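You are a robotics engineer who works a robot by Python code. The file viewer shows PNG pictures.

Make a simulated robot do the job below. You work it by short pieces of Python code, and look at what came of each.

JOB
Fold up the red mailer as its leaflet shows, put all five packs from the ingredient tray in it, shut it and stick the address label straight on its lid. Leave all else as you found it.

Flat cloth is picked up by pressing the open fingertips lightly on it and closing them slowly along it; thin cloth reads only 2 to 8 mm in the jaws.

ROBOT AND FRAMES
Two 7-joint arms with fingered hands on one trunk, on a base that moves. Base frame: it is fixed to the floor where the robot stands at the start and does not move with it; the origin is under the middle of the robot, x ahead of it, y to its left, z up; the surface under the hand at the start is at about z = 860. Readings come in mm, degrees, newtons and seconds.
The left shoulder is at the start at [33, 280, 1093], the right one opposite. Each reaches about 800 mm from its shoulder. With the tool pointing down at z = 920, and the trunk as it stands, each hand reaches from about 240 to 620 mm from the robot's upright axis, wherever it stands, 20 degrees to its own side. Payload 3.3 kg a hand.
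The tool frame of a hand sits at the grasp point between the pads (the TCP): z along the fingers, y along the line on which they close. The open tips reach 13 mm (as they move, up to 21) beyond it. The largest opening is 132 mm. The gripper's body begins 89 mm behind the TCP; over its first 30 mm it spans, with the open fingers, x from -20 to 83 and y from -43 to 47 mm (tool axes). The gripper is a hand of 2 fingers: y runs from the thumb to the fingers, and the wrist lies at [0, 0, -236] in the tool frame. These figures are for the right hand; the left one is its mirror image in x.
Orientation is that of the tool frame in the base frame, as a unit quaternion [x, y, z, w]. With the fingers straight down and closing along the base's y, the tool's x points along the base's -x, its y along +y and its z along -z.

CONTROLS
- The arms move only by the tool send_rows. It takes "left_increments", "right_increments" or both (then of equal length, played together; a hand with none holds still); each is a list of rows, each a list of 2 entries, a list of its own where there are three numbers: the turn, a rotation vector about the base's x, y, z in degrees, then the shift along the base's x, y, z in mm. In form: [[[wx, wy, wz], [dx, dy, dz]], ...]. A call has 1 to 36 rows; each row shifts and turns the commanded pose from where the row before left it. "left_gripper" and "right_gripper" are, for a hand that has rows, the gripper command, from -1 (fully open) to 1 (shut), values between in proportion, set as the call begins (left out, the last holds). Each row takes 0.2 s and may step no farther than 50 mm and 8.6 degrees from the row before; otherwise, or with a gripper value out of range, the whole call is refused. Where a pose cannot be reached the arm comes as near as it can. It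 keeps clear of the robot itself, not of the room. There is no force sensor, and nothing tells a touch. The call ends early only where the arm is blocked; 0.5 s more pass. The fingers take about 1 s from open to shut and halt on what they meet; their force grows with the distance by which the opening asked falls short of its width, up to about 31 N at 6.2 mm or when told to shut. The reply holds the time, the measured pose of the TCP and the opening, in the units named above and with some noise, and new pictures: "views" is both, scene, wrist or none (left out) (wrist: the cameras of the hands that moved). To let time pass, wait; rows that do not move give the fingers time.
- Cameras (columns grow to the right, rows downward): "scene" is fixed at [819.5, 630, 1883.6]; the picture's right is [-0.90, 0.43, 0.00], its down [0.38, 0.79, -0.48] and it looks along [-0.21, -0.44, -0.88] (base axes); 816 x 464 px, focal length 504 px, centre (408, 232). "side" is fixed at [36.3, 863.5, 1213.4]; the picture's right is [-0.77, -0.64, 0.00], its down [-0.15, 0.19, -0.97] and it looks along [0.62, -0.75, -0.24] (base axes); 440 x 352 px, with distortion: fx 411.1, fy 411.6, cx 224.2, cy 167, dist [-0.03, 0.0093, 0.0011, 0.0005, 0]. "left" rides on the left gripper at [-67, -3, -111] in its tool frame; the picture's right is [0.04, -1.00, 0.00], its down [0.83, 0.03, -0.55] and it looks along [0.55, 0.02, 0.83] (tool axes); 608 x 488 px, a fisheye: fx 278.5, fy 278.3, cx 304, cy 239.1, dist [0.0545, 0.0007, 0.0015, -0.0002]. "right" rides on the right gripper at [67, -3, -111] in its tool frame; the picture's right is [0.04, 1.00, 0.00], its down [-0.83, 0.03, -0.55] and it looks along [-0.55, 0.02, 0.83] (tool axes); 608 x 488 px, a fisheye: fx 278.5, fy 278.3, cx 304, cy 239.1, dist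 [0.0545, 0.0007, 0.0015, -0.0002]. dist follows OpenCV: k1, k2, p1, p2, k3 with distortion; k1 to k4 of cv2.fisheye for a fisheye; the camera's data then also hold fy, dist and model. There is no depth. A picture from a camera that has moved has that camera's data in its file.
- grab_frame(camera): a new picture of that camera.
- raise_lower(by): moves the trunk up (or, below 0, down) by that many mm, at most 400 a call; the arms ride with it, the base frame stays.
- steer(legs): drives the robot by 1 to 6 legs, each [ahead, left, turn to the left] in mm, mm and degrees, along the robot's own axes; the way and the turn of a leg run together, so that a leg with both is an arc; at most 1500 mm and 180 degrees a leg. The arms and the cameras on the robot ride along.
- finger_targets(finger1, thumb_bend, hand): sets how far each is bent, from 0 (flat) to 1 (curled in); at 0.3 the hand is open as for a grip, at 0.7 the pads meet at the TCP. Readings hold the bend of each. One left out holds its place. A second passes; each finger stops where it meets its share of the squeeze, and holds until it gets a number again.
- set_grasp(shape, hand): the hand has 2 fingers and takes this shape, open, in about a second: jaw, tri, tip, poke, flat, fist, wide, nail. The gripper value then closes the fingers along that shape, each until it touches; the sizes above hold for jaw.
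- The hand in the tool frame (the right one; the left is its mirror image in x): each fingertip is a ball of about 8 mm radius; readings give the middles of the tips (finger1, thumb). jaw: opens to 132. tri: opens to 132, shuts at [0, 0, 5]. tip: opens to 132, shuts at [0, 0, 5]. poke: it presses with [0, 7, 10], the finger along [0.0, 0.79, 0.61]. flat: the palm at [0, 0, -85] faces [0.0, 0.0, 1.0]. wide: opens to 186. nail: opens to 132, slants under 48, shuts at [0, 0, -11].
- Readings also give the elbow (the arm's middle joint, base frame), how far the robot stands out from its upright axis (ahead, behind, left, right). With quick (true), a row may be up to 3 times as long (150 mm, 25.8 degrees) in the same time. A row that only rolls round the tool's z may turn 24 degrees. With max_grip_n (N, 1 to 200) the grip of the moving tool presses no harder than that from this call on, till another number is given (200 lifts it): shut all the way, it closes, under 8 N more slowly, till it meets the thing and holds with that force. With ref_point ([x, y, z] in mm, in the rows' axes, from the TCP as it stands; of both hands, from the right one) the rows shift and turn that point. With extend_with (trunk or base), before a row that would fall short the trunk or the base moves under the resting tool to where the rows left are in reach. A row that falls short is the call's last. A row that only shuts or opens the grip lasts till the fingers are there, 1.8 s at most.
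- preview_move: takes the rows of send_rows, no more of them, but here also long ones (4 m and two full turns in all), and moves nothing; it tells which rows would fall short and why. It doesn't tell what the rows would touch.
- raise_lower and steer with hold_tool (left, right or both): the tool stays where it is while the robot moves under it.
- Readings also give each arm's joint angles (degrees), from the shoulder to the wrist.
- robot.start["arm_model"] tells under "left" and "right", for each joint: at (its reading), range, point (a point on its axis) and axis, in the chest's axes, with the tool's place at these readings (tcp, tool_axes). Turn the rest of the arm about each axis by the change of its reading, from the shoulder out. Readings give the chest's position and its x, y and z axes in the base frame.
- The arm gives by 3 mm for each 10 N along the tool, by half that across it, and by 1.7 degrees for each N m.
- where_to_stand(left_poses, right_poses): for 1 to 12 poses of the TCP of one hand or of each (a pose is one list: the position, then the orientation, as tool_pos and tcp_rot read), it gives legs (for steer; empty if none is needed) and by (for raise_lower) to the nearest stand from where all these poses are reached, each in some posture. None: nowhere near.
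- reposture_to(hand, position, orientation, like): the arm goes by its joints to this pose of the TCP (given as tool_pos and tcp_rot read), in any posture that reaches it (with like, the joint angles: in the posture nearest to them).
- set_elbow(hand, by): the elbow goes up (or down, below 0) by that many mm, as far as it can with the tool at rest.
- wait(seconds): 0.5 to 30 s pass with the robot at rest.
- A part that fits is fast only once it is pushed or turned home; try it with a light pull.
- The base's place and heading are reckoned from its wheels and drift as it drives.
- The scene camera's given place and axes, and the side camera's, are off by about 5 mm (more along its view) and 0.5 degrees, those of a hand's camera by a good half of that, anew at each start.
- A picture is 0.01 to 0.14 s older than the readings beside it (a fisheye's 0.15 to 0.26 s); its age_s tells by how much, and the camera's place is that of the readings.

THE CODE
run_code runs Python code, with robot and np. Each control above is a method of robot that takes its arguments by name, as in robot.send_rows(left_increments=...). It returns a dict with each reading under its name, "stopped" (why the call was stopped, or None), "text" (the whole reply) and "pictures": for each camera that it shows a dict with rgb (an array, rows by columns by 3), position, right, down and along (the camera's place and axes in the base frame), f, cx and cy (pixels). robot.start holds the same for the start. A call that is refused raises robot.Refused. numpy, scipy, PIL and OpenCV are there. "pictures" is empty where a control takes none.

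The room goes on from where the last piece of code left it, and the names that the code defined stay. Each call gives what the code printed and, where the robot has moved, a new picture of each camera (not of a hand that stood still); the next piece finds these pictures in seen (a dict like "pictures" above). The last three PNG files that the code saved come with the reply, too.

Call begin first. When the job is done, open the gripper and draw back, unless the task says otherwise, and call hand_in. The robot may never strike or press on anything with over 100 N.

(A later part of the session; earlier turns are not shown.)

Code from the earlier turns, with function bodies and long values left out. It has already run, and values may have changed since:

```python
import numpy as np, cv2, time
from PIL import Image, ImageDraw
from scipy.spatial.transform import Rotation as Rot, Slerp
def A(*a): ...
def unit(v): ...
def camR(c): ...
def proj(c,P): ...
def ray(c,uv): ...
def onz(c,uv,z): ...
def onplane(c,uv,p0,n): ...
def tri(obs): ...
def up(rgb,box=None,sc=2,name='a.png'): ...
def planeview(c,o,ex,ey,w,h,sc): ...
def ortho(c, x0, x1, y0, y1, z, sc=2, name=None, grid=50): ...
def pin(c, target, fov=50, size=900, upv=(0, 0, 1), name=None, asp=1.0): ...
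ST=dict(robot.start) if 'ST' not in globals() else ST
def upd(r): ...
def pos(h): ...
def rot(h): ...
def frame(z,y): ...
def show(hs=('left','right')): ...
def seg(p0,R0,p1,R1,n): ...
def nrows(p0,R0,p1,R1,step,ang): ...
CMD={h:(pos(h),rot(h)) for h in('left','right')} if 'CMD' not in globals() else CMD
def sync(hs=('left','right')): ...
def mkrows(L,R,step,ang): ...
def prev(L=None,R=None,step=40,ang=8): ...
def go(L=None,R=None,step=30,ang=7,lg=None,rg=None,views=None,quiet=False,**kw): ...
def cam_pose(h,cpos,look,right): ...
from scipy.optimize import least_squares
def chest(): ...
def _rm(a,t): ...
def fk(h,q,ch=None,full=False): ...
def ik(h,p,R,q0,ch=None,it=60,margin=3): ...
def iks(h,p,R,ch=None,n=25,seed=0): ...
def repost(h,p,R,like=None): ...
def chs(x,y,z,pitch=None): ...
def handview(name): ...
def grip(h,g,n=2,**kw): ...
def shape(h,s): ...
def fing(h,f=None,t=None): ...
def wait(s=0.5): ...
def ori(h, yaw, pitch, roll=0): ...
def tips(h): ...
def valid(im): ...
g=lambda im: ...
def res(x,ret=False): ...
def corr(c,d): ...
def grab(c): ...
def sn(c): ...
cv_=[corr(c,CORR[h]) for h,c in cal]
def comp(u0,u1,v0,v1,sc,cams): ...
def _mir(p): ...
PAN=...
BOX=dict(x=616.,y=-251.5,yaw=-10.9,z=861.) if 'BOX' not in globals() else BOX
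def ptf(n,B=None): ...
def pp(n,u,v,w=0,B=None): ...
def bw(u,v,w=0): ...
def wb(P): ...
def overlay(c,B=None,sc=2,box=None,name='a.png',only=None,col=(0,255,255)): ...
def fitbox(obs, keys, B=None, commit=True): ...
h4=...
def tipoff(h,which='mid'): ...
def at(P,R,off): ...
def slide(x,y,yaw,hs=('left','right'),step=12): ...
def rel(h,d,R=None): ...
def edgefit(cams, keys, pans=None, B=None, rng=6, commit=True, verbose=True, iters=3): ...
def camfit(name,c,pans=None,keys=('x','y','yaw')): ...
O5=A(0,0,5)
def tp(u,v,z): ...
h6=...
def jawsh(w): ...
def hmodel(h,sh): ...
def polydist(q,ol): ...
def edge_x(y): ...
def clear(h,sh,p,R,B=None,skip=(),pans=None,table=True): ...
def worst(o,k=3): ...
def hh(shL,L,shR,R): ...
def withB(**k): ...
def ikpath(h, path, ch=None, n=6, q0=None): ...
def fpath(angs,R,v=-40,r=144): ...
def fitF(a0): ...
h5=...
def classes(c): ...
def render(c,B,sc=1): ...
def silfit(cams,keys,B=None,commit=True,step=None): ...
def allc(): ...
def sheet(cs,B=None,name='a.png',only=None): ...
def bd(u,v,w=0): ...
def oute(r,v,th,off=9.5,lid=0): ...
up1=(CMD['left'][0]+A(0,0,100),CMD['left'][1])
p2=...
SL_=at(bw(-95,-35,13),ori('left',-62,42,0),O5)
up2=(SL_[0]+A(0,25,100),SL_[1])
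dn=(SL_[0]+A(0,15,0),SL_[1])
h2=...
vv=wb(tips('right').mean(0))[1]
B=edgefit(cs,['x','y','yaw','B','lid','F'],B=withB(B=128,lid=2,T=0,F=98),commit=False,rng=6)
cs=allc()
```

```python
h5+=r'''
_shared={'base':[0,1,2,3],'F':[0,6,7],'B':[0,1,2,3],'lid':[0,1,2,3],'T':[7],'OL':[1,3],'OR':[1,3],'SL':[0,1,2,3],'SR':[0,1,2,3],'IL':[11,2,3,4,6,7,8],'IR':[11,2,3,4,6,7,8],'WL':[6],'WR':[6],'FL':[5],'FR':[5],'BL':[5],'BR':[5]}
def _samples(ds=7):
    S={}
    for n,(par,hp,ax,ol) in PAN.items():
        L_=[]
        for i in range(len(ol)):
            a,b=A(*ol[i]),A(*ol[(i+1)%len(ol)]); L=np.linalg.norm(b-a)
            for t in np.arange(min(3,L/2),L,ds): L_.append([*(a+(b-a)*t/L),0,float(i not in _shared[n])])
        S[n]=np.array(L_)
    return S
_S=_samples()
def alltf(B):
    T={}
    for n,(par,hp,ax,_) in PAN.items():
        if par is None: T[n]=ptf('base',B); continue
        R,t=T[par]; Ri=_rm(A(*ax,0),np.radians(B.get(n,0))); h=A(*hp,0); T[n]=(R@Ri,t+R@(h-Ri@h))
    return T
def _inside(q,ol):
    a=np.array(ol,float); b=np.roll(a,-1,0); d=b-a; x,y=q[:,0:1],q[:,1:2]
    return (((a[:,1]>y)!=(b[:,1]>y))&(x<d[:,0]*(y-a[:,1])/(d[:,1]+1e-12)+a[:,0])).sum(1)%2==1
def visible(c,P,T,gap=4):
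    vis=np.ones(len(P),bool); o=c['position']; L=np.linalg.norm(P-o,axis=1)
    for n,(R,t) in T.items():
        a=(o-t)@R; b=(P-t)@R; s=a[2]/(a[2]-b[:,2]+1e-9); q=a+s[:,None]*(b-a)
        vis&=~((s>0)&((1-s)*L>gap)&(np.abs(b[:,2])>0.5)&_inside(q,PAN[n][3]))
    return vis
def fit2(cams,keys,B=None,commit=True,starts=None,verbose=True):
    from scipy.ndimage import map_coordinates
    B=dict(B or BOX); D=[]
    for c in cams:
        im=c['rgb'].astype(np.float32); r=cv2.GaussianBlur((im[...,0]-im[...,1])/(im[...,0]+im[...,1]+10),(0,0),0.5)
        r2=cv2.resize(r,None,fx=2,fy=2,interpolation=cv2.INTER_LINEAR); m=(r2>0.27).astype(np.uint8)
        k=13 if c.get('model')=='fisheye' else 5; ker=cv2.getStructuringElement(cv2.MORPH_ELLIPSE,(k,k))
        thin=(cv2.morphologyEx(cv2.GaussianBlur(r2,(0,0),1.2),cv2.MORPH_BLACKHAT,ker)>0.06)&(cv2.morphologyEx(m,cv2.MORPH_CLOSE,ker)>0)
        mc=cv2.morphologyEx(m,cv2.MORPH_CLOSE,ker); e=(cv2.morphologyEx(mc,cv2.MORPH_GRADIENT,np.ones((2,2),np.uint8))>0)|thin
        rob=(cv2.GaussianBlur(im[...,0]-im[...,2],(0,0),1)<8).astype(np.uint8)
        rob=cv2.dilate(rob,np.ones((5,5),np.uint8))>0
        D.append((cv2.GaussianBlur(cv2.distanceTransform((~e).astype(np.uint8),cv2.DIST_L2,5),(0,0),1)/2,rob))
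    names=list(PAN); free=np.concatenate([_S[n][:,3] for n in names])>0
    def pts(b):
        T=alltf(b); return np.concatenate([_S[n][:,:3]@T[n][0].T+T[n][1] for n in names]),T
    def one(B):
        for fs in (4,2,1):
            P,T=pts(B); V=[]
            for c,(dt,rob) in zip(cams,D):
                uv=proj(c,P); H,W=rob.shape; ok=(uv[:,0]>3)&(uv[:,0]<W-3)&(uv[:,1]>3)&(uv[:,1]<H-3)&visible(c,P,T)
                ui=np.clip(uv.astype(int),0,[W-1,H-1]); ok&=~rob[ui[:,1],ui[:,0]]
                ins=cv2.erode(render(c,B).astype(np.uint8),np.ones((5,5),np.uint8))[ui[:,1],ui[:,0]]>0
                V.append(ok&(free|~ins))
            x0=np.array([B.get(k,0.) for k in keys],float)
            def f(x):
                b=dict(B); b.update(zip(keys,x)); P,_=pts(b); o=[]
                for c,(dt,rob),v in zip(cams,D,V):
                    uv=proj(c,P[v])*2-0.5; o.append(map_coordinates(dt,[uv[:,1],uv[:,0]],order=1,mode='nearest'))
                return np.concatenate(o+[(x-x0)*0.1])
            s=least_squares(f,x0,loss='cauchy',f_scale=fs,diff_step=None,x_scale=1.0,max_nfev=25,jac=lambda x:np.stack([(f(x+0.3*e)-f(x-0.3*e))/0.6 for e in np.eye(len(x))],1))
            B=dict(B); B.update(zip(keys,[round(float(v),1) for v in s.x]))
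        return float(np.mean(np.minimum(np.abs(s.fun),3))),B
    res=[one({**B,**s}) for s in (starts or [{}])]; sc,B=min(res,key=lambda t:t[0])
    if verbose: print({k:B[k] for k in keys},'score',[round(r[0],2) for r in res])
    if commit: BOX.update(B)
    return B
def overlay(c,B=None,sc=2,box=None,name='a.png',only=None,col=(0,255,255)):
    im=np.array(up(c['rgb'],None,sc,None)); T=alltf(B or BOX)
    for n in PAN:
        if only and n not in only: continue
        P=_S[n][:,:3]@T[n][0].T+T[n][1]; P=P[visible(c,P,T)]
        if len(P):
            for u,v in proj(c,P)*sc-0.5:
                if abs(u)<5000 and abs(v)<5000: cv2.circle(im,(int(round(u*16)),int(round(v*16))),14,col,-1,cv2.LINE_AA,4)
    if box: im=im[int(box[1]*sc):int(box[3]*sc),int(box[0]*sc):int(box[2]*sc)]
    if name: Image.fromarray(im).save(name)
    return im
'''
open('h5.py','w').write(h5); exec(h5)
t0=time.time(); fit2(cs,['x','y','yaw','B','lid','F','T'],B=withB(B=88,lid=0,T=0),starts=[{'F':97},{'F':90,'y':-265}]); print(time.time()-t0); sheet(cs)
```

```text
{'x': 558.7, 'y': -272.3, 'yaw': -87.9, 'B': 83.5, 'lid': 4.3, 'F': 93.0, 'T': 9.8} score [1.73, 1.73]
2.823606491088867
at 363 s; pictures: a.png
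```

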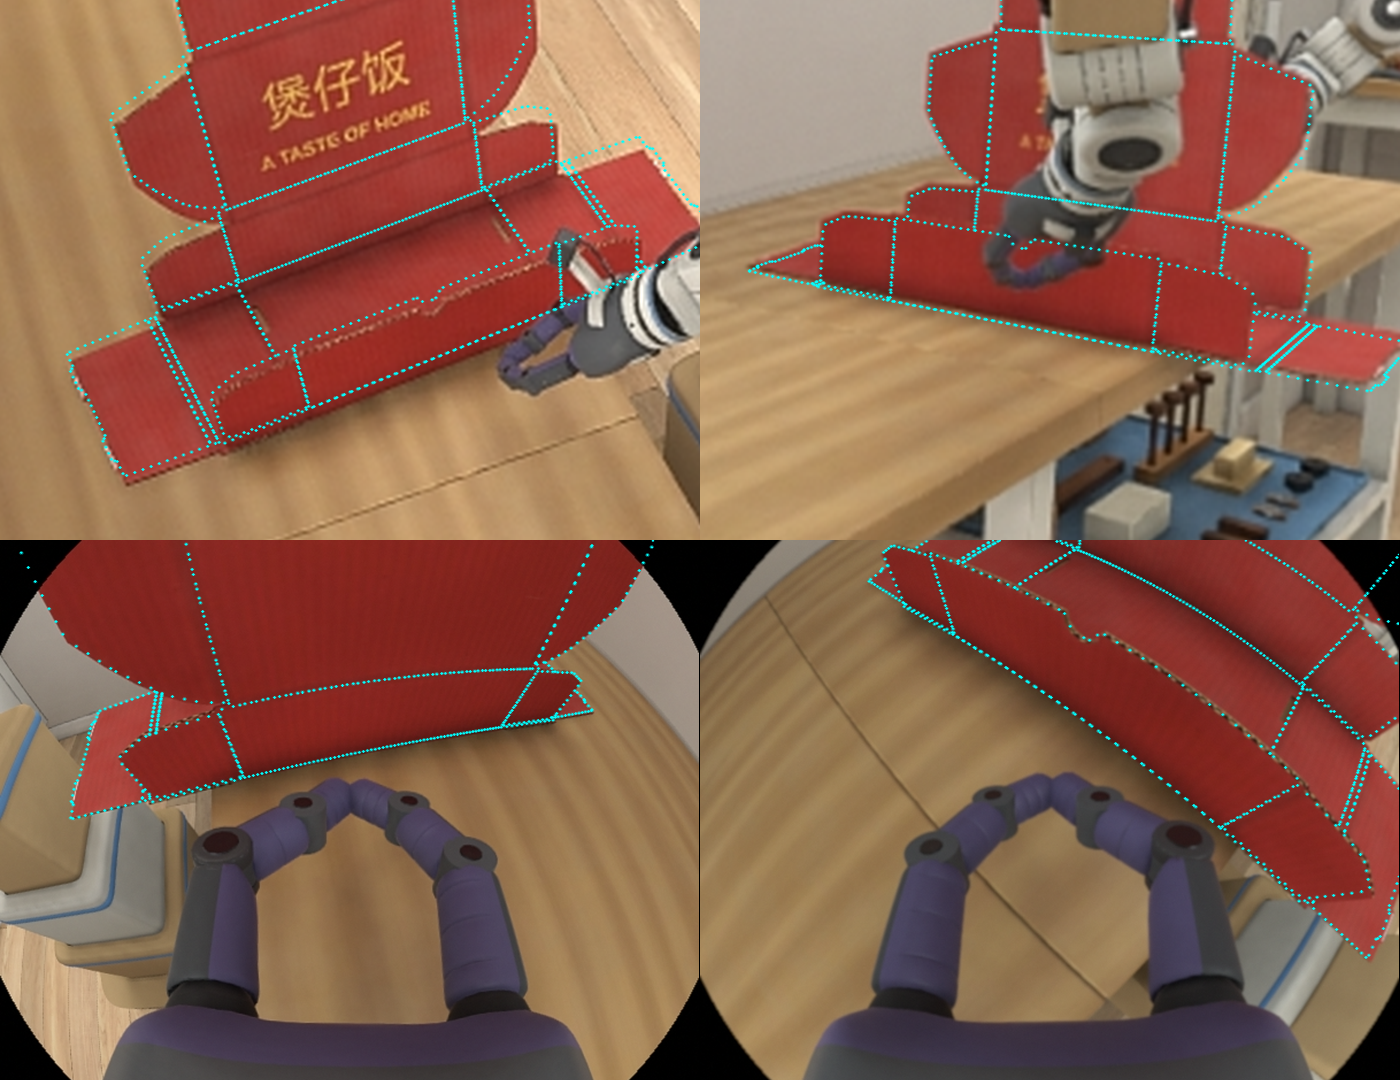

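```python
print(ST['robot x, y, heading'],ST['chest position'])
ims=[ortho(c,380,800,-200,0,860,2,None,50) for c in (cs[0],cs[3],cv_[2])]
Image.fromarray(np.hstack(ims)).save('a.png')
fit2(cs[2:],['x','y','yaw','B','lid','F'],commit=False); fit2(cs[:1],['x','y','yaw','B','lid','F'],commit=False,starts=[{},{'y':-262}]);
```

```text
[42.4, -231.1, 0.2] [50.3, -230.5, 1317.3]
{'x': 558.4, 'y': -272.3, 'yaw': -88.0, 'B': 83.6, 'lid': 3.3, 'F': 93.2} score [1.44]
{'x': 560.7, 'y': -257.3, 'yaw': -88.7, 'B': 88.8, 'lid': -4.6, 'F': 51.7} score [0.92, 0.94]
at 363 s; pictures: a.png
```

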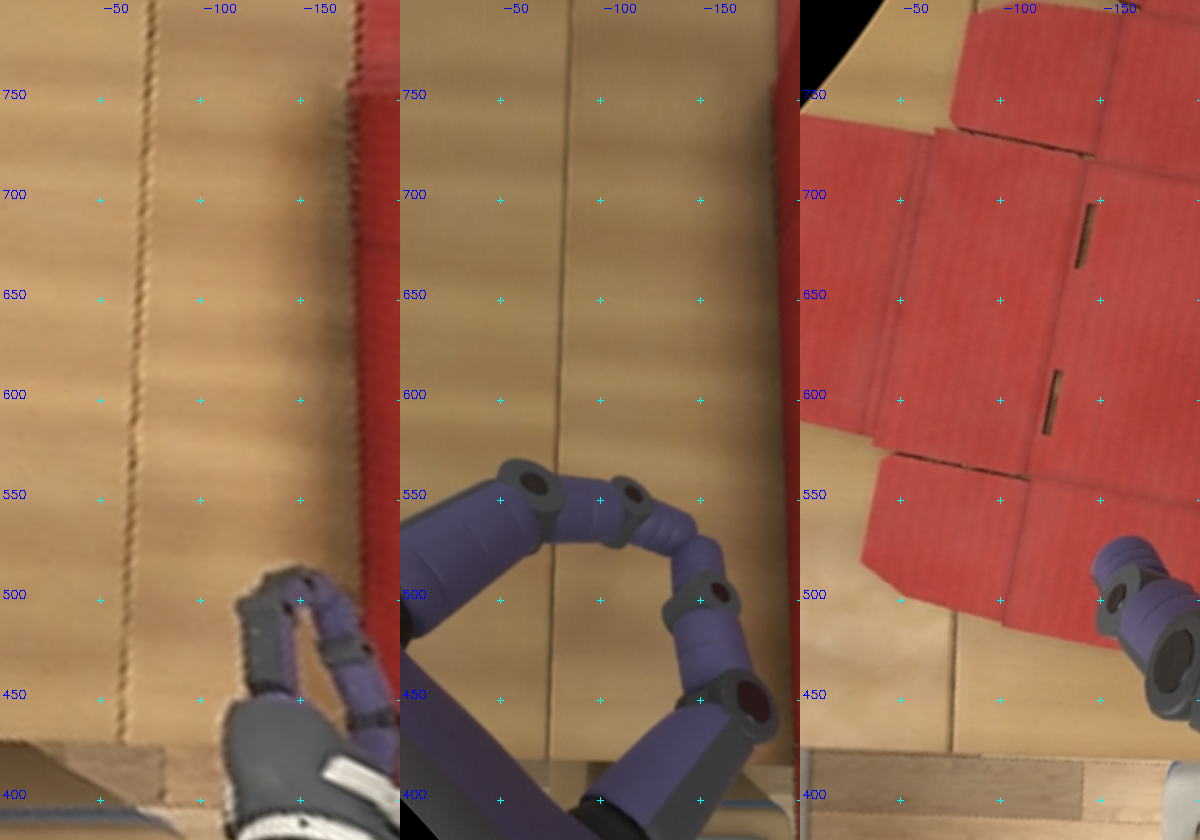

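```python
h2=h2.replace("def grab(c):\n    r=robot.grab_frame(camera=c); return r['pictures'][c]\n",""); open('h2.py','w').write(h2); exec(h4)
cs=allc(); fit2(cs,['x','y','yaw','B','lid','F','T']); fit2(cs,['FL','FR','BL','BR','WL','WR'],commit=False); sheet(cs)
```

```text
{'x': 555.4, 'y': -271.3, 'yaw': -88.1, 'B': 85.6, 'lid': 1.1, 'F': 92.9, 'T': 4.1} score [1.15]
{'FL': -2.2, 'FR': -1.4, 'BL': -2.3, 'BR': -0.5, 'WL': -1.6, 'WR': 0.5} score [1.15]
at 363 s; pictures: a.png
```

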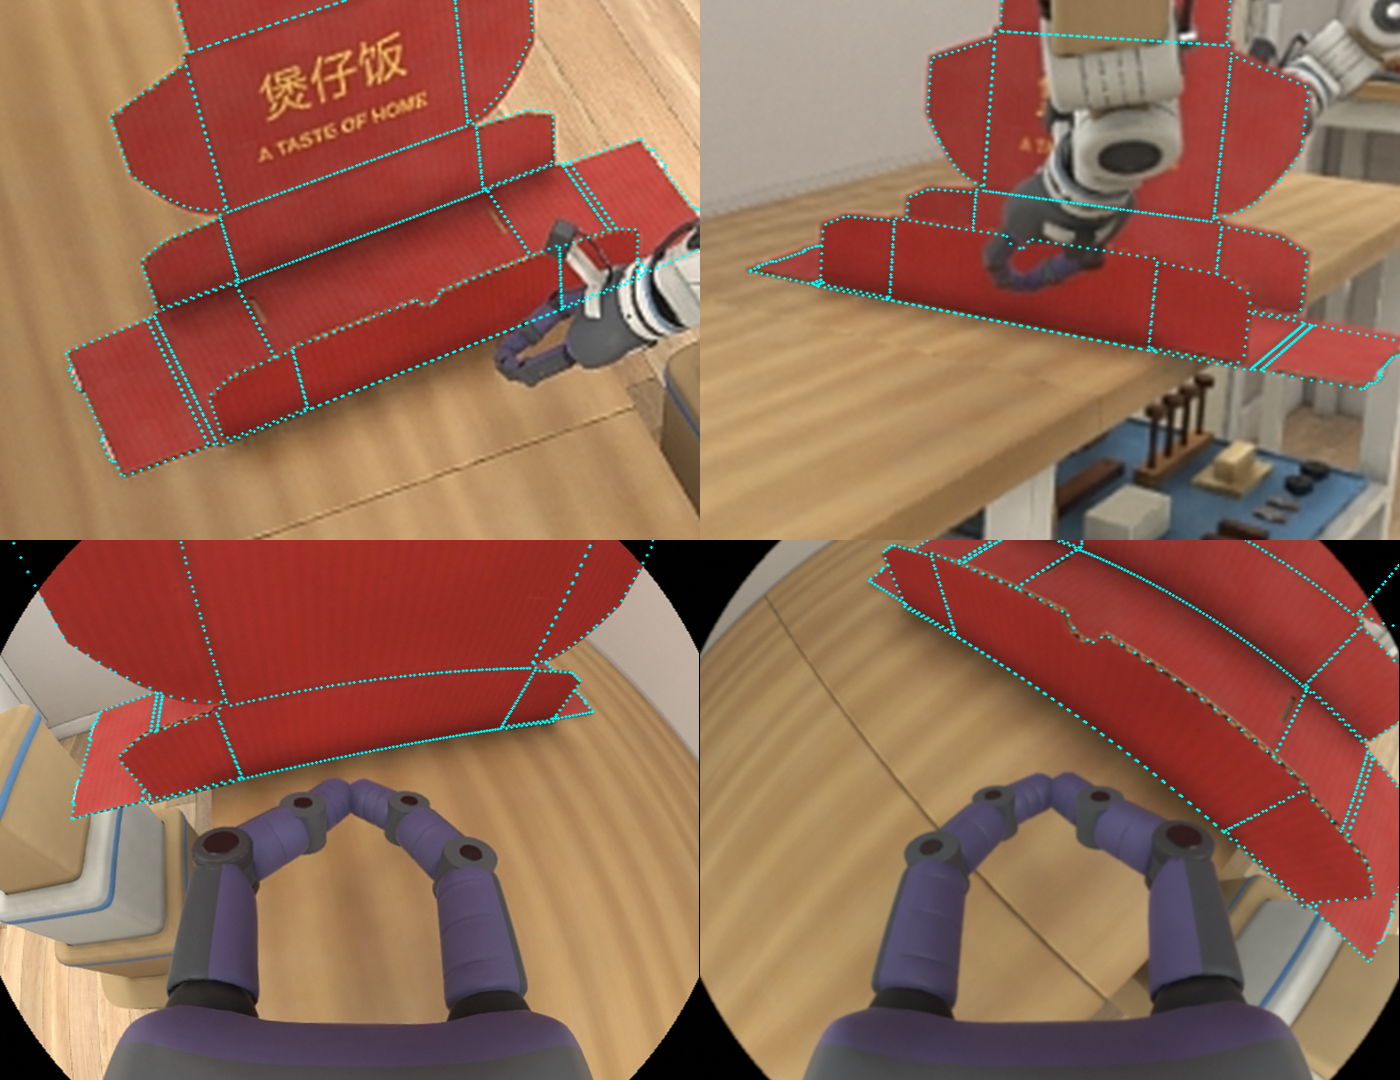

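```python
SL_=at(bw(-92,-20,12),ori('left',-55,40,12),O5)
print(worst(clear('left','shut',*SL_,withB(B=137,lid=5))))
Lp=[(SL_[0]+A(0,15,0),SL_[1]),SL_]
p3=[at(oute(64,-20,th,off=12)[0],ori('right',76,pt,0),O5) for th,pt in((70,25),(85,28),(100,33),(112,38),(122,42),(129,44),(134,46))]
t=prev(L=Lp); t2=prev(R=p3); print(t,t2)
if 'every row' in t and 'every row' in t2:
    go(L=Lp[0],R=p3[0],step=15,quiet=True); go(L=Lp[1],step=6,quiet=True)
    go(R=p3[1:],step=6,quiet=True); wait()
    cs=allc(); B=fit2(cs,['x','y','yaw','B','lid','F'],B=withB(B=131,lid=4,F=98),commit=False)
    go(R=p3[-2::-1],step=7,quiet=True)
    go(L=(CMD['left'][0]+A(-5,45,30),ori('left',-45,42,0)),R=rel('right',[-10,-50,20]),step=12,quiet=True); wait(1)
    cs=allc(); fit2(cs,['x','y','yaw','B','lid','F','T'],B={**B,'B':90,'lid':1,'F':93})
```

```text
[(1.1, 'F', 'ttip'), (2.5, 'T', 'cam'), (4.2, 'table', 'ttip')]
left hand would fall short: row 2, 3 (row 2: joint 3, 7 at its end (1 is at the shoulder); short by 19.0 mm and 7.0 degrees; another posture of the arm reaches the last pose; with extend_with the robot looks for a place from which the rows are in reach)
left fingertips at the last pose, as now bent (base frame): [[537.0, -178.0, 874.0], [527.0, -183.0, 873.0]] every row is in reach
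right fingertips at the last pose, as now bent (base frame): [[541.0, -317.0, 915.0], [530.0, -315.0, 916.0]]
at 363 s; pictures: scene, side
```

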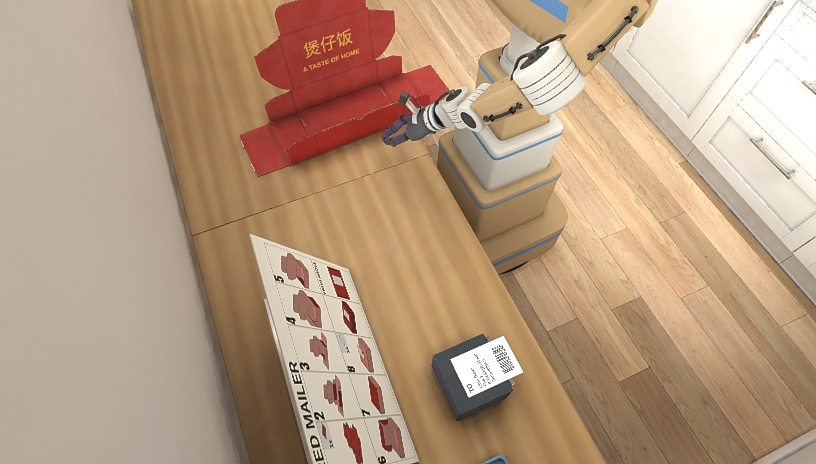

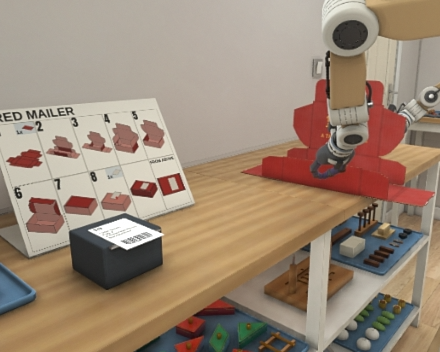

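```python
SL_=at(bw(-92,-20,14),ori('left',-58,34,-10),O5)
print(worst(clear('left','shut',*SL_,withB(B=137,lid=5))))
Lp=[(SL_[0]+A(0,15,0),SL_[1]),SL_]
t=prev(L=Lp); print(t)
if 'every row' in t:
    go(L=Lp[0],R=p3[0],step=15,quiet=True); go(L=Lp[1],step=6,quiet=True)
    go(R=p3[1:],step=6,quiet=True); wait()
    cs=allc(); B=fit2(cs,['x','y','yaw','B','lid','F'],B=withB(B=131,lid=4,F=98),commit=False)
    go(R=p3[-2::-1],step=7,quiet=True)
    go(L=(CMD['left'][0]+A(-5,45,30),ori('left',-45,42,0)),R=rel('right',[-10,-50,20]),step=12,quiet=True); wait(1)
    cs=allc(); fit2(cs,['x','y','yaw','B','lid','F','T'],B={**B,'B':90,'lid':1,'F':93})
```

```text
[(0.3, 'F', 'ttip'), (6.4, 'table', 'ftip'), (8.6, 'base', 'ttip')]
every row is in reach
left fingertips at the last pose, as now bent (base frame): [[536.0, -177.0, 875.0], [527.0, -183.0, 877.0]]
{'x': 554.9, 'y': -270.5, 'yaw': -88.3, 'B': 135.3, 'lid': -2.2, 'F': 94.0} score [1.25]
{'x': 554.5, 'y': -271.7, 'yaw': -88.3, 'B': 98.2, 'lid': -0.8, 'F': 93.5, 'T': 3.2} score [1.11]
at 375 s; pictures: scene, right, left, side
```

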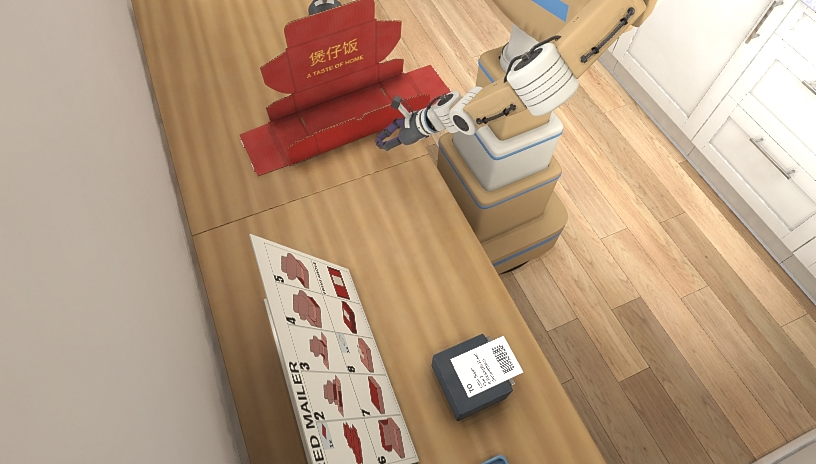

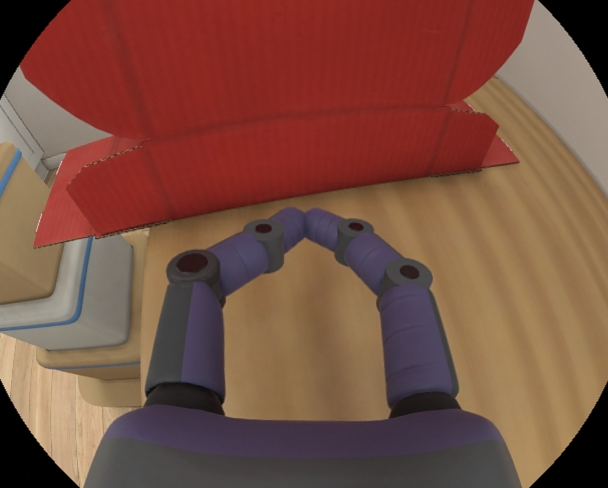

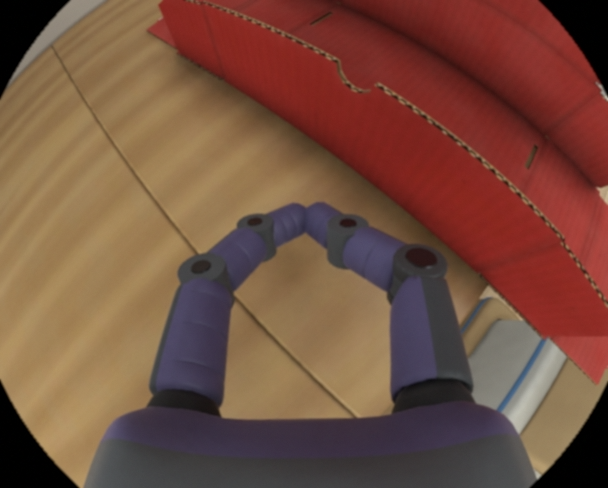

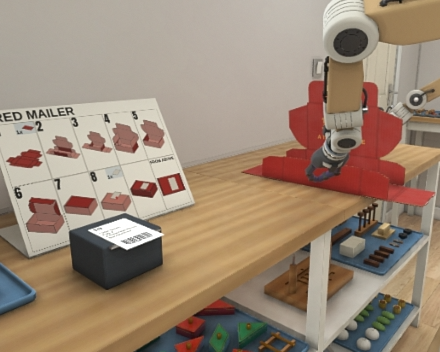

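```python
y0=BOX['yaw']; c0=A(BOX['x'],BOX['y']); c1=A(462,-240); pl=[];pr=[];BS=[]
for i,t in enumerate(np.linspace(0,1,8)):
    c=c0+(c1-c0)*t; b=withB(x=float(c[0]),y=float(c[1]),yaw=float(y0+(-2-y0)*t)); BS.append(b)
    pr.append(at(pp('F',-137,-85,0,b),ori('right',b['yaw']+105-25*t,58,0),O5))
    pl.append(at(pp('F',-138,85,11,b),ori('left',-25-45*t,62,-30+10*t),O5))
    print(hh('shut',pl[-1],'shut',pr[-1]),worst(clear('left','shut',*pl[-1],b),2),worst(clear('right','shut',*pr[-1],b,pans=['lid','T','WR','B','BR'],table=False),1))
print(ikpath('left',pl),ikpath('right',pr)); show()
```

```text
(47.3, 'wrist', 'cam') [(-8.6, 'F', 'f3'), (27.3, 'FL', 'ftip')] [(65.9, 'WR', 'wrist')]
(72.1, 'wrist', 'cam') [(-8.8, 'F', 'f3'), (23.9, 'FL', 'f2')] [(71.7, 'WR', 'palm')]
(97.6, 'wrist', 'cam') [(-7.3, 'F', 'f3'), (14.6, 'FL', 'f2')] [(75.5, 'WR', 'palm')]
(113.4, 'palm', 'cam') [(-8.4, 'F', 'f3'), (5.3, 'FL', 'f2')] [(79.5, 'WR', 'palm')]
(126.0, 't1', 'ttip') [(-10.4, 'F', 'f2'), (-2.5, 'FL', 'f2')] [(83.5, 'WR', 'palm')]
(131.5, 't1', 'ttip') [(-11.2, 'F', 't2'), (-4.4, 'FL', 'f2')] [(87.7, 'WR', 'palm')]
(140.7, 't1', 'ttip') [(-7.9, 'F', 't3'), (7.9, 'FL', 'f2')] [(92.0, 'WR', 'palm')]
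(148.2, 't2', 'ttip') [(-8.6, 'F', 't3'), (19.7, 'FL', 'f2')] [(96.3, 'WR', 'palm')]
(2, [72, -16, -67, 11, -45, -23, -170]) (-99, None)
left [ 525.4 -132.5  908.1] z [0.52, -0.52, -0.67] y [0.71, 0.71, -0.0] w 0.0 J [85, 24, -140, 95, 9, -23, -170] el [334.0, 154.0, 1275.0]
right [ 527.7 -439.3  938.7] z [0.22, 0.88, -0.42] y [0.97, -0.24, 0.0] w 0.4 J [60, 44, -95, 60, -15, 48, 136] el [264.0, -693.0, 1202.0]
at 375 s; pictures: none, as the robot has not moved
```

```python
def tool(z,y): return frame(z,y)
def mkturn(c1,yaw1,n=8):
    y0=BOX['yaw']; c0=A(BOX['x'],BOX['y']); pl=[];pr=[];BS=[]
    for i,t in enumerate(np.linspace(0,1,n)):
        c=c0+(c1-c0)*t; b=withB(x=float(c[0]),y=float(c[1]),yaw=float(y0+(yaw1-y0)*t)); BS.append(b)
        eu=A(np.cos(np.radians(b['yaw'])),np.sin(np.radians(b['yaw'])),0)
        pr.append(at(pp('F',-137,-85,0,b),tool(ori('right',b['yaw']+105-20*t,58-6*t).apply([0,0,1]),-eu),O5))
        pl.append(at(pp('F',-139,70,0,b),tool(ori('left',-15-65*t,58+14*np.sin(np.pi*t)-6*t).apply([0,0,1]),-eu),O5))
    return pl,pr,BS
pl,pr,BS=mkturn(A(462,-240),-2)
for l,r_,b in zip(pl,pr,BS):
    sk=[('F','ftip'),('F','ttip'),('F','f3'),('F','t3')]
    print(hh('shut',l,'shut',r_),worst(clear('left','shut',*l,b,skip=sk),1),worst(clear('right','shut',*r_,b,skip=sk),2))
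for dx,zc in[(0,1317),(0,1250),(40,1300),(40,1250)]:
    ch=chs(42+dx,-231,zc); print(dx,zc,ikpath('left',pl,ch,n=10),ikpath('right',pr,ch,n=10))
```

```text
(60.7, 'wrist', 'wrist') [(1.9, 'F', 't2')] [(7.1, 'F', 't2'), (22.2, 'FR', 't2')]
(108.6, 'wrist', 'wrist') [(-0.4, 'F', 't2')] [(6.7, 'F', 't2'), (21.6, 'FR', 't2')]
(133.8, 't2', 'ttip') [(-1.1, 'F', 't2')] [(6.3, 'F', 't2'), (21.0, 'FR', 't2')]
(137.2, 't2', 'ttip') [(-1.2, 'F', 't2')] [(5.9, 'F', 't2'), (20.3, 'FR', 't2')]
(138.6, 'f2', 'ftip') [(-1.3, 'F', 't2')] [(5.5, 'F', 't2'), (19.6, 'FR', 't2')]
(138.9, 'ftip', 'ftip') [(-1.5, 'F', 't2')] [(5.0, 'F', 't2'), (19.0, 'FR', 't2')]
(138.7, 'ftip', 'ftip') [(-0.7, 'F', 't2')] [(4.4, 'F', 't2'), (18.2, 'FR', 't2')]
(139.0, 'ftip', 'ftip') [(2.4, 'F', 't2')] [(3.9, 'F', 't2'), (17.5, 'FR', 't2')]
0 1317 (15, [81, -6, -114, 49, -43, -14, -124]) (15, [69, -6, -94, 80, -68, -49, 72])
0 1250 (15, [96, -5, -121, 61, -46, -7, -110]) (8, [91, -10, -105, 89, -71, -31, 94])
40 1300 (15, [89, -2, -118, 70, -46, -20, -109]) (8, [79, -11, -104, 91, -75, -43, 96])
40 1250 (15, [102, -4, -128, 77, -43, -11, -96]) (8, [93, -13, -107, 97, -75, -32, 107])
at 375 s; pictures: none, as the robot has not moved
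```

```python
h6+=r'''
def pathclear(h,sh,wps,B=None,skip=(),pans=None,table=True,start=None):
    cur=start or CMD[h]; out=[]
    for w in wps:
        w=(np.array(w[0],float) if w[0] is not None else cur[0],w[1] if w[1] is not None else cur[1]); n=nrows(*cur,*w,12,6); sl=Slerp([0,1],Rot.concatenate([cur[1],w[1]])); m=(999,)
        for t in np.arange(1,n+1)/n: m=min(m,worst(clear(h,sh,cur[0]+(w[0]-cur[0])*t,sl(t),B,skip,pans,table),1)[0])
        out.append(m); cur=w
    return out
def ok(**k):
    t=prev(**k)
    if 'every row' in t: return True
    print(t.split('\n')[0]); return False
'''
open('h6.py','w').write(h6); exec(h6)
Rt=tool(ori('right',45,55).apply([0,0,1]),[-0.7,0.7,0])
wr=[([500,-500,1000],ori('right',70,40,80)),([380,-480,1050],Rt),([345,-400,1090],Rt),([370,-260,1090],Rt),(pr[0][0]+A(-10,0,80),pr[0][1]),pr[0]]
print(pathclear('right',jawsh(40),wr)); print(ok(R=wr))
wl=[(pl[0][0]+A(-20,20,90),pl[0][1]),(pl[0][0]+A(0,0,50),pl[0][1]),pl[0]]
print(pathclear('left',jawsh(40),wl)); print(ok(L=wl+pl))
```

```text
[(71.0, 'table', 'ftip'), (103.2, 'table', 'f2'), (64.3, 'WR', 'ftip'), (12.6, 'WR', 'ttip'), (25.0, 'WR', 't1'), (17.8, 'F', 'ttip')]
right hand would fall short: row 1, 2, 3, 4, 5, 6, 7 (row 1: joint 5, 7 at its end (1 is at the shoulder); short by 20.0 mm and 18.0 degrees; another posture of the arm reaches the last pose; with extend_with the robot looks for a place from which the rows are in reach)
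False
[(17.2, 'F', 'ttip'), (32.6, 'F', 'ftip'), (18.0, 'F', 'ttip')]
True
at 375 s; pictures: scene, side
```

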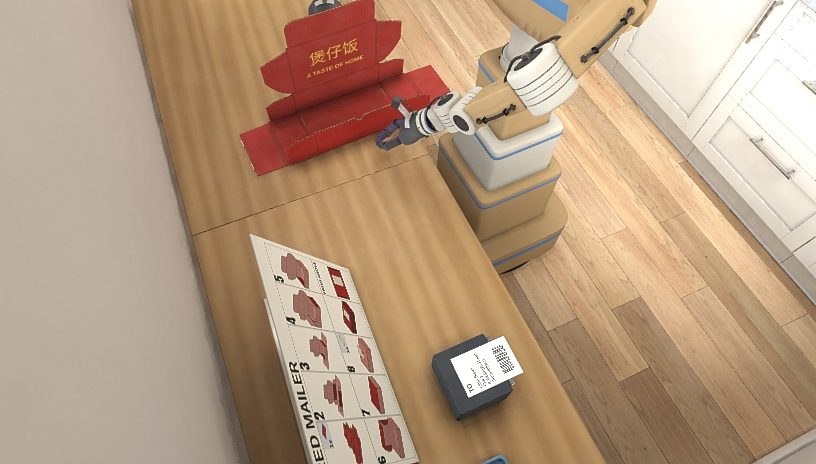

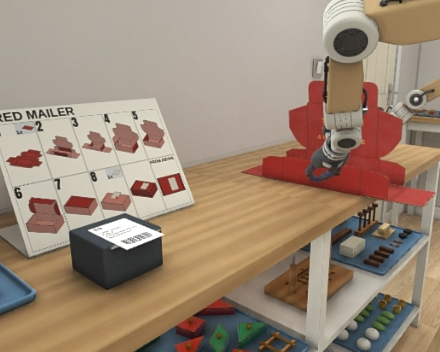

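```python
Rt=tool(ori('right',50,50).apply([0,0,1]),[-0.77,0.64,0])
wr=[([500,-500,1000],ori('right',70,40,-80)),([380,-480,1060],Rt),([345,-400,1115],Rt),([365,-230,1115],Rt),(pr[0][0]+A(-10,10,90),pr[0][1]),pr[0]]
print(pathclear('right',jawsh(40),wr))
for i in range(1,7): print(i,ok(R=wr[:i]))
def armclear(h,q,B=None):
    P,M,pts,axs=fk(h,q,None,True); W=np.concatenate([np.linspace(pts[3],pts[4],6),np.linspace(pts[4],pts[5],3),np.linspace(pts[1],pts[3],6)]); o=[]
    for n in PAN:
        Rm,t=ptf(n,B); o.append((round(float(polydist((W-t)@Rm,PAN[n][3]).min()-52),1),n))
    return min(o)
q=A(69,-6,-94,80,-68,-49,72)
for p,b in zip(pr,BS):
    q,e,el=ik('right',*p,q,margin=10); print(armclear('right',q,b),end='')
```

```text
[(71.0, 'table', 'ttip'), (111.7, 'table', 'ttip'), (78.1, 'WR', 'ftip'), (37.7, 'WR', 'ttip'), (49.4, 'WR', 't1'), (15.3, 'F', 'ttip')]
1 True
2 True
right hand would fall short: row 22, 23, 24 (row 22: joint 3, 4 at its end (1 is at the shoulder); short by 12.0 mm and 0.0 degrees; the last pose is in reach with the trunk moved by 150.0 mm; with extend_with the robot looks for a place from which the rows are in reach)
3 False
right hand would fall short: row 22, 23, 24 (row 22: joint 3, 4 at its end (1 is at the shoulder); short by 12.0 mm and 0.0 degrees; another posture of the arm reaches the last pose; with extend_with the robot looks for a place from which the rows are in reach)
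4 False
right hand would fall short: row 22, 23, 24 (row 22: joint 3, 4 at its end (1 is at the shoulder); short by 12.0 mm and 0.0 degrees; another posture of the arm reaches the last pose; with extend_with the robot looks for a place from which the rows are in reach)
5 False
right hand would fall short: row 3, 4, 5 (row 3: joint 3, 4 at its end (1 is at the shoulder); short by 81.0 mm and 0.0 degrees; another posture of the arm reaches the last pose; with extend_with the robot looks for a place from which the rows are in reach)
6 False
(48.0, 'T')(57.3, 'T')(66.2, 'T')(78.5, 'WR')(85.0, 'WR')(93.6, 'WR')(100.1, 'WR')(106.9, 'WR')
at 375 s; pictures: scene, side
```

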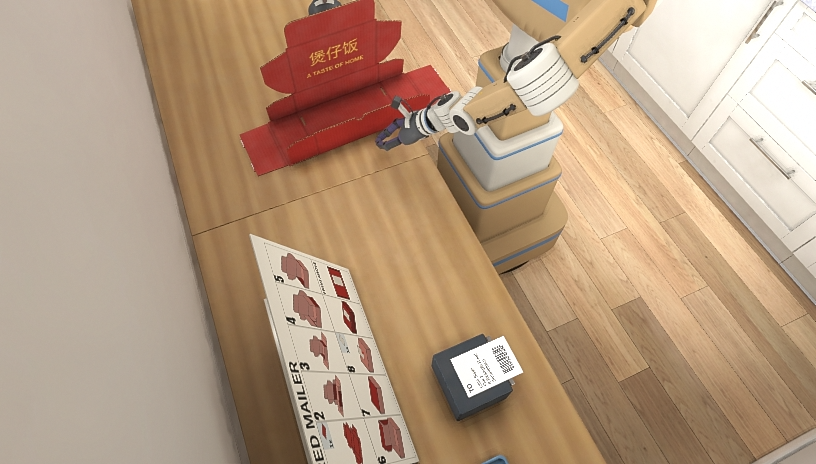

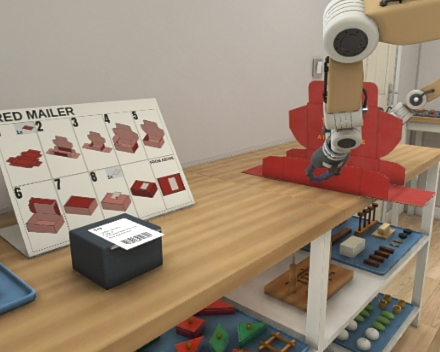

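```python
Rt=tool(ori('right',50,76).apply([0,0,1]),[-0.6,0.8,0])
wr=[([500,-500,1000],ori('right',70,40,-80)),([410,-480,1080],Rt),([385,-410,1125],Rt),([400,-230,1125],Rt),(pr[0][0]+A(-10,10,90),pr[0][1]),pr[0]]
print(pathclear('right',jawsh(40),wr))
if ok(R=wr):
    go(R=wr[:5],rg=0.35,step=30,quiet=True)
    go(L=wl[:2],lg=0.35,step=25,quiet=True)
    print(ok(L=pl,R=pr))
    go(L=pl[0],R=pr[0],step=12)
```

```text
[(71.0, 'table', 'ttip'), (108.2, 'WR', 'f2'), (74.5, 'WR', 'ftip'), (20.3, 'T', 't1'), (31.7, 'T', 't1'), (15.3, 'F', 'ttip')]
True
left err [ 0.9 -1.  -0.3] ang 0.3
right err [0.1 1.5 1.6] ang 0.2
left [ 620.5 -193.6  923.8] z [0.51, -0.14, -0.85] y [0.05, 0.99, -0.13] w 42.6 J [85, -7, -120, 52, -42, -11, -118] el [349.0, -5.0, 1272.0]
right [ 464.8 -197.   923.7] z [0.51, 0.15, -0.85] y [-0.1, 0.99, 0.12] w 43.2 J [87, -13, -118, 85, -58, -32, 93] el [340.0, -415.0, 1286.0]
at 390 s; pictures: scene, right, left, side
```

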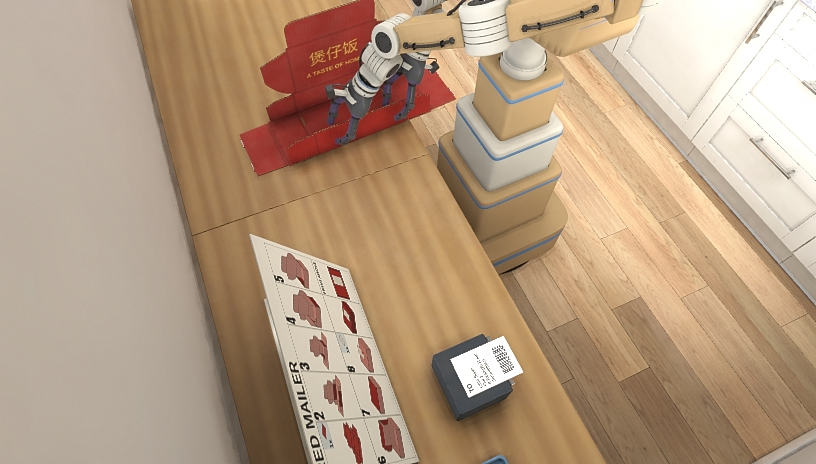

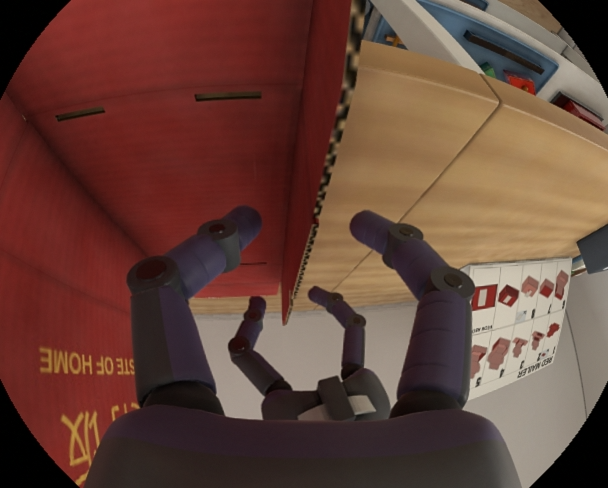

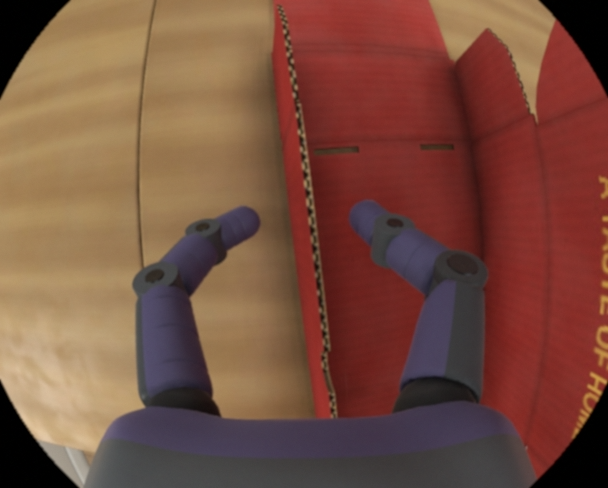

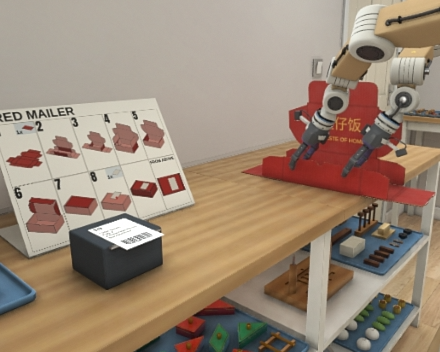

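```python
go(L=pl[0],R=pr[0],lg=1,rg=1,max_grip_n=6,quiet=True); wait(1.5); print(ST['left_fingertips'],ST['right_fingertips'])
go(L=pl[1:],R=pr[1:],step=10,ang=3,quiet=True); BOX.update(BS[-1])
go(L=pl[-1],R=pr[-1],lg=0.4,rg=0.4,quiet=True); wait(0.6)
go(L=rel('left',[0,30,90]),R=rel('right',[0,-30,90]),step=15,quiet=True); wait()
cs=allc(); fit2(cs,['x','y','yaw','B','lid','F','T']); sheet(cs); show()
```

```text
[[0.3, 12.2, 5.1], [-0.5, -3.5, 3.9]] [[0.2, 7.7, 4.9], [0.0, -7.4, 3.4]]
right err [0.2 3.1 2.8] ang 0.4
right err [0.  3.3 2.7] ang 0.4
{'x': 466.1, 'y': -236.4, 'yaw': -0.4, 'B': 93.1, 'lid': 2.7, 'F': 87.4, 'T': -2.6} score [1.29]
left [ 385.8 -135.  1015.8] z [0.1, -0.61, -0.79] y [-0.99, -0.04, -0.1] w 37.6 J [72, 45, -80, 121, -55, -7, -22] el [278.0, 237.0, 1248.0]
right [ 382.7 -353.5 1014.1] z [0.07, 0.61, -0.79] y [-1.0, 0.07, -0.04] w 39.7 J [98, 48, -118, 123, -31, 1, -17] el [281.0, -709.0, 1336.0]
at 407 s; pictures: scene, right, left, side, a.png
```

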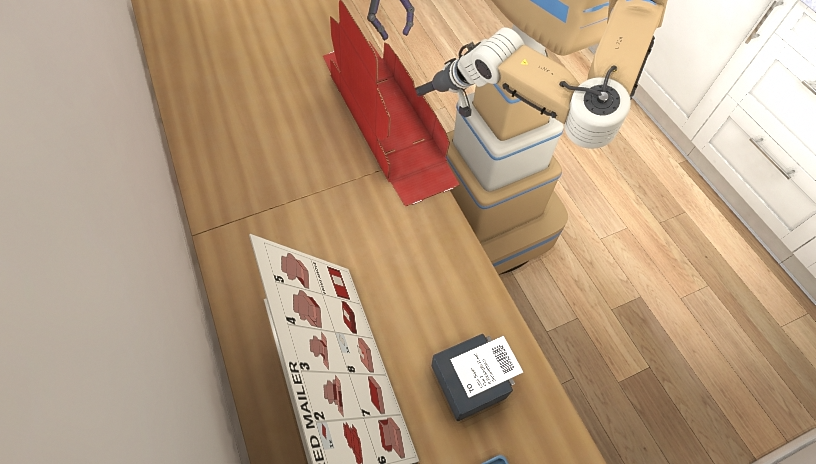

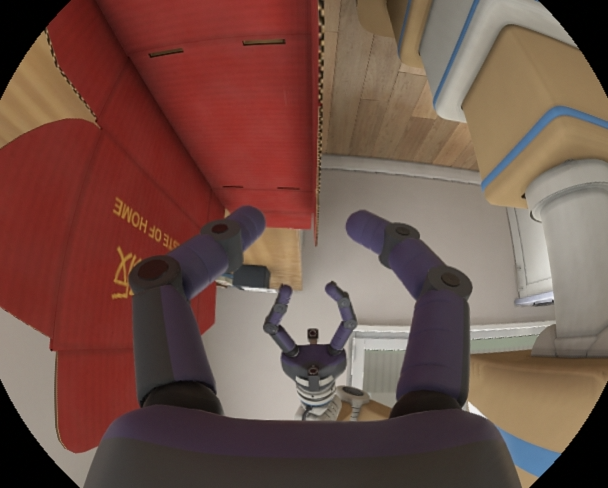

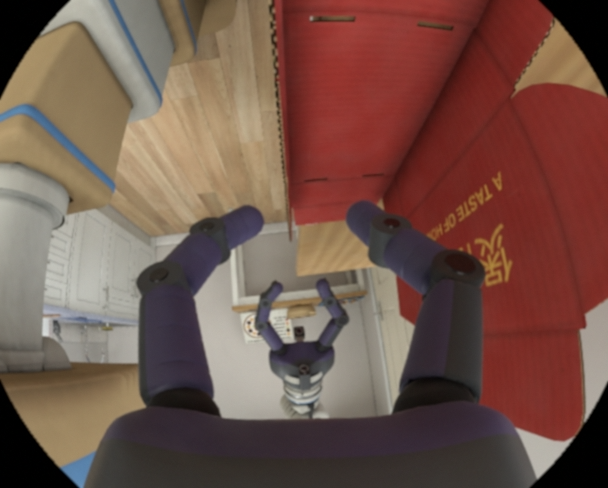

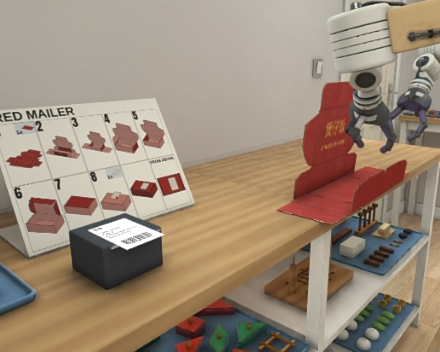

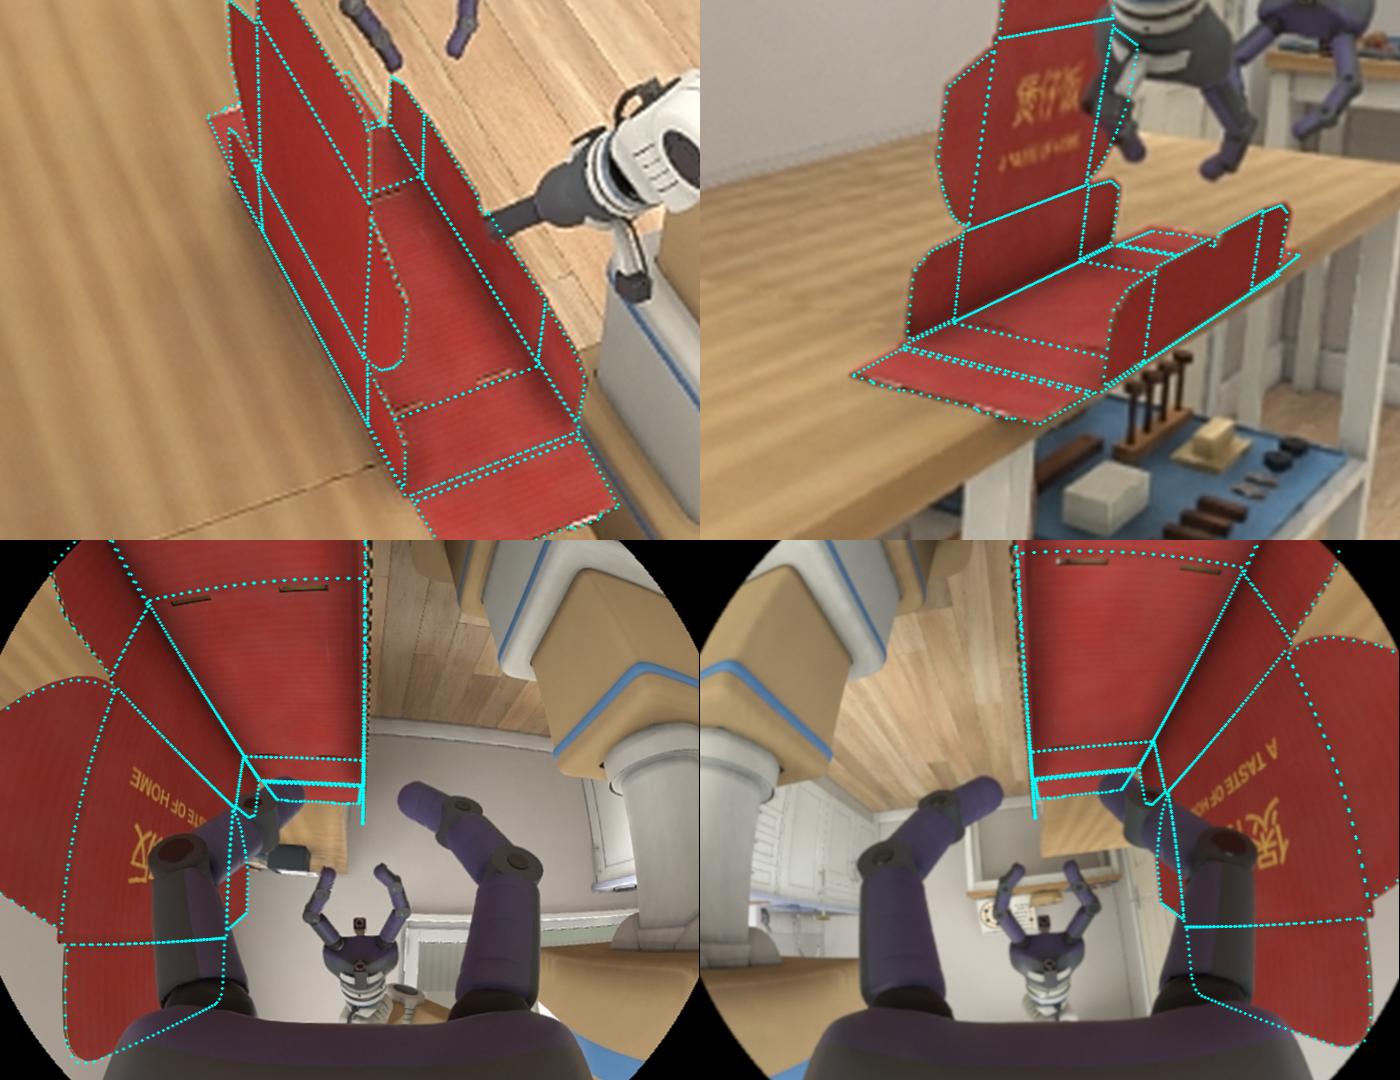

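```python
OR_=lambda yw,pt,rl=0: ori('right',yw,pt,rl)
OL_=lambda yw,pt,rl=0: ori('left',-yw,pt,-rl)
show()
wl=[([380,-30,1040],OL_(80,45,170)),([380,20,1050],OL_(85,38,-90)),([400,20,1050],OL_(88,35,0))]
wr=[([380,-440,1040],OR_(80,45,170)),([380,-490,1050],OR_(85,38,-90)),([400,-490,1050],OR_(88,35,0))]
print(pathclear('right','half',wr),pathclear('left','half',wl))
if ok(L=wl,R=wr):
    go(L=wl,R=wr)
    r=upd(robot.steer(legs=[[62,0,0]])); print(r['stopped']); r=upd(robot.raise_lower(by=-55)); sync(); print(ST['robot x, y, heading'],ST['chest position']); show()
```

```text
left [ 385.8 -135.  1015.8] z [0.1, -0.61, -0.79] y [-0.99, -0.04, -0.1] w 37.6 J [72, 45, -80, 121, -55, -7, -22] el [278.0, 237.0, 1248.0]
right [ 382.7 -353.5 1014.1] z [0.07, 0.61, -0.79] y [-1.0, 0.07, -0.04] w 39.7 J [98, 48, -118, 123, -31, 1, -17] el [281.0, -709.0, 1336.0]
[(70.9, 'F', 'ftip'), (103.8, 'FR', 'ftip'), (101.8, 'WR', 'f2')] [(69.2, 'F', 'ftip'), (104.9, 'FL', 'ftip'), (106.1, 'WL', 'f2')]
left err [-0.4  1.   0.2] ang 0.3
right err [-0.4  1.4  2.7] ang 0.3
left [ 399.6   21.  1050.2] z [0.03, -0.82, -0.58] y [1.0, 0.04, 0.0] w 37.6 J [60, 70, -66, 102, -56, 35, 129] el [175.0, 318.0, 1260.0]
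right [ 399.6 -488.6 1052.7] z [0.02, 0.82, -0.58] y [1.0, -0.03, -0.0] w 39.8 J [92, 72, -109, 103, -38, 41, 135] el [178.0, -780.0, 1308.0]
None
[104.4, -231.5, 0.4] [112.7, -229.1, 1257.8]
left [460.   20.4 996.2] z [0.03, -0.82, -0.58] y [1.0, 0.03, 0.0] w 37.6 J [45, 65, -41, 100, -70, 31, 124] el [240.0, 308.0, 1173.0]
right [ 459.9 -487.1  996.8] z [0.02, 0.82, -0.57] y [1.0, -0.03, -0.0] w 39.8 J [57, 71, -61, 101, -59, 36, 127] el [239.0, -777.0, 1204.0]
at 417 s; pictures: scene, right, left, side
```

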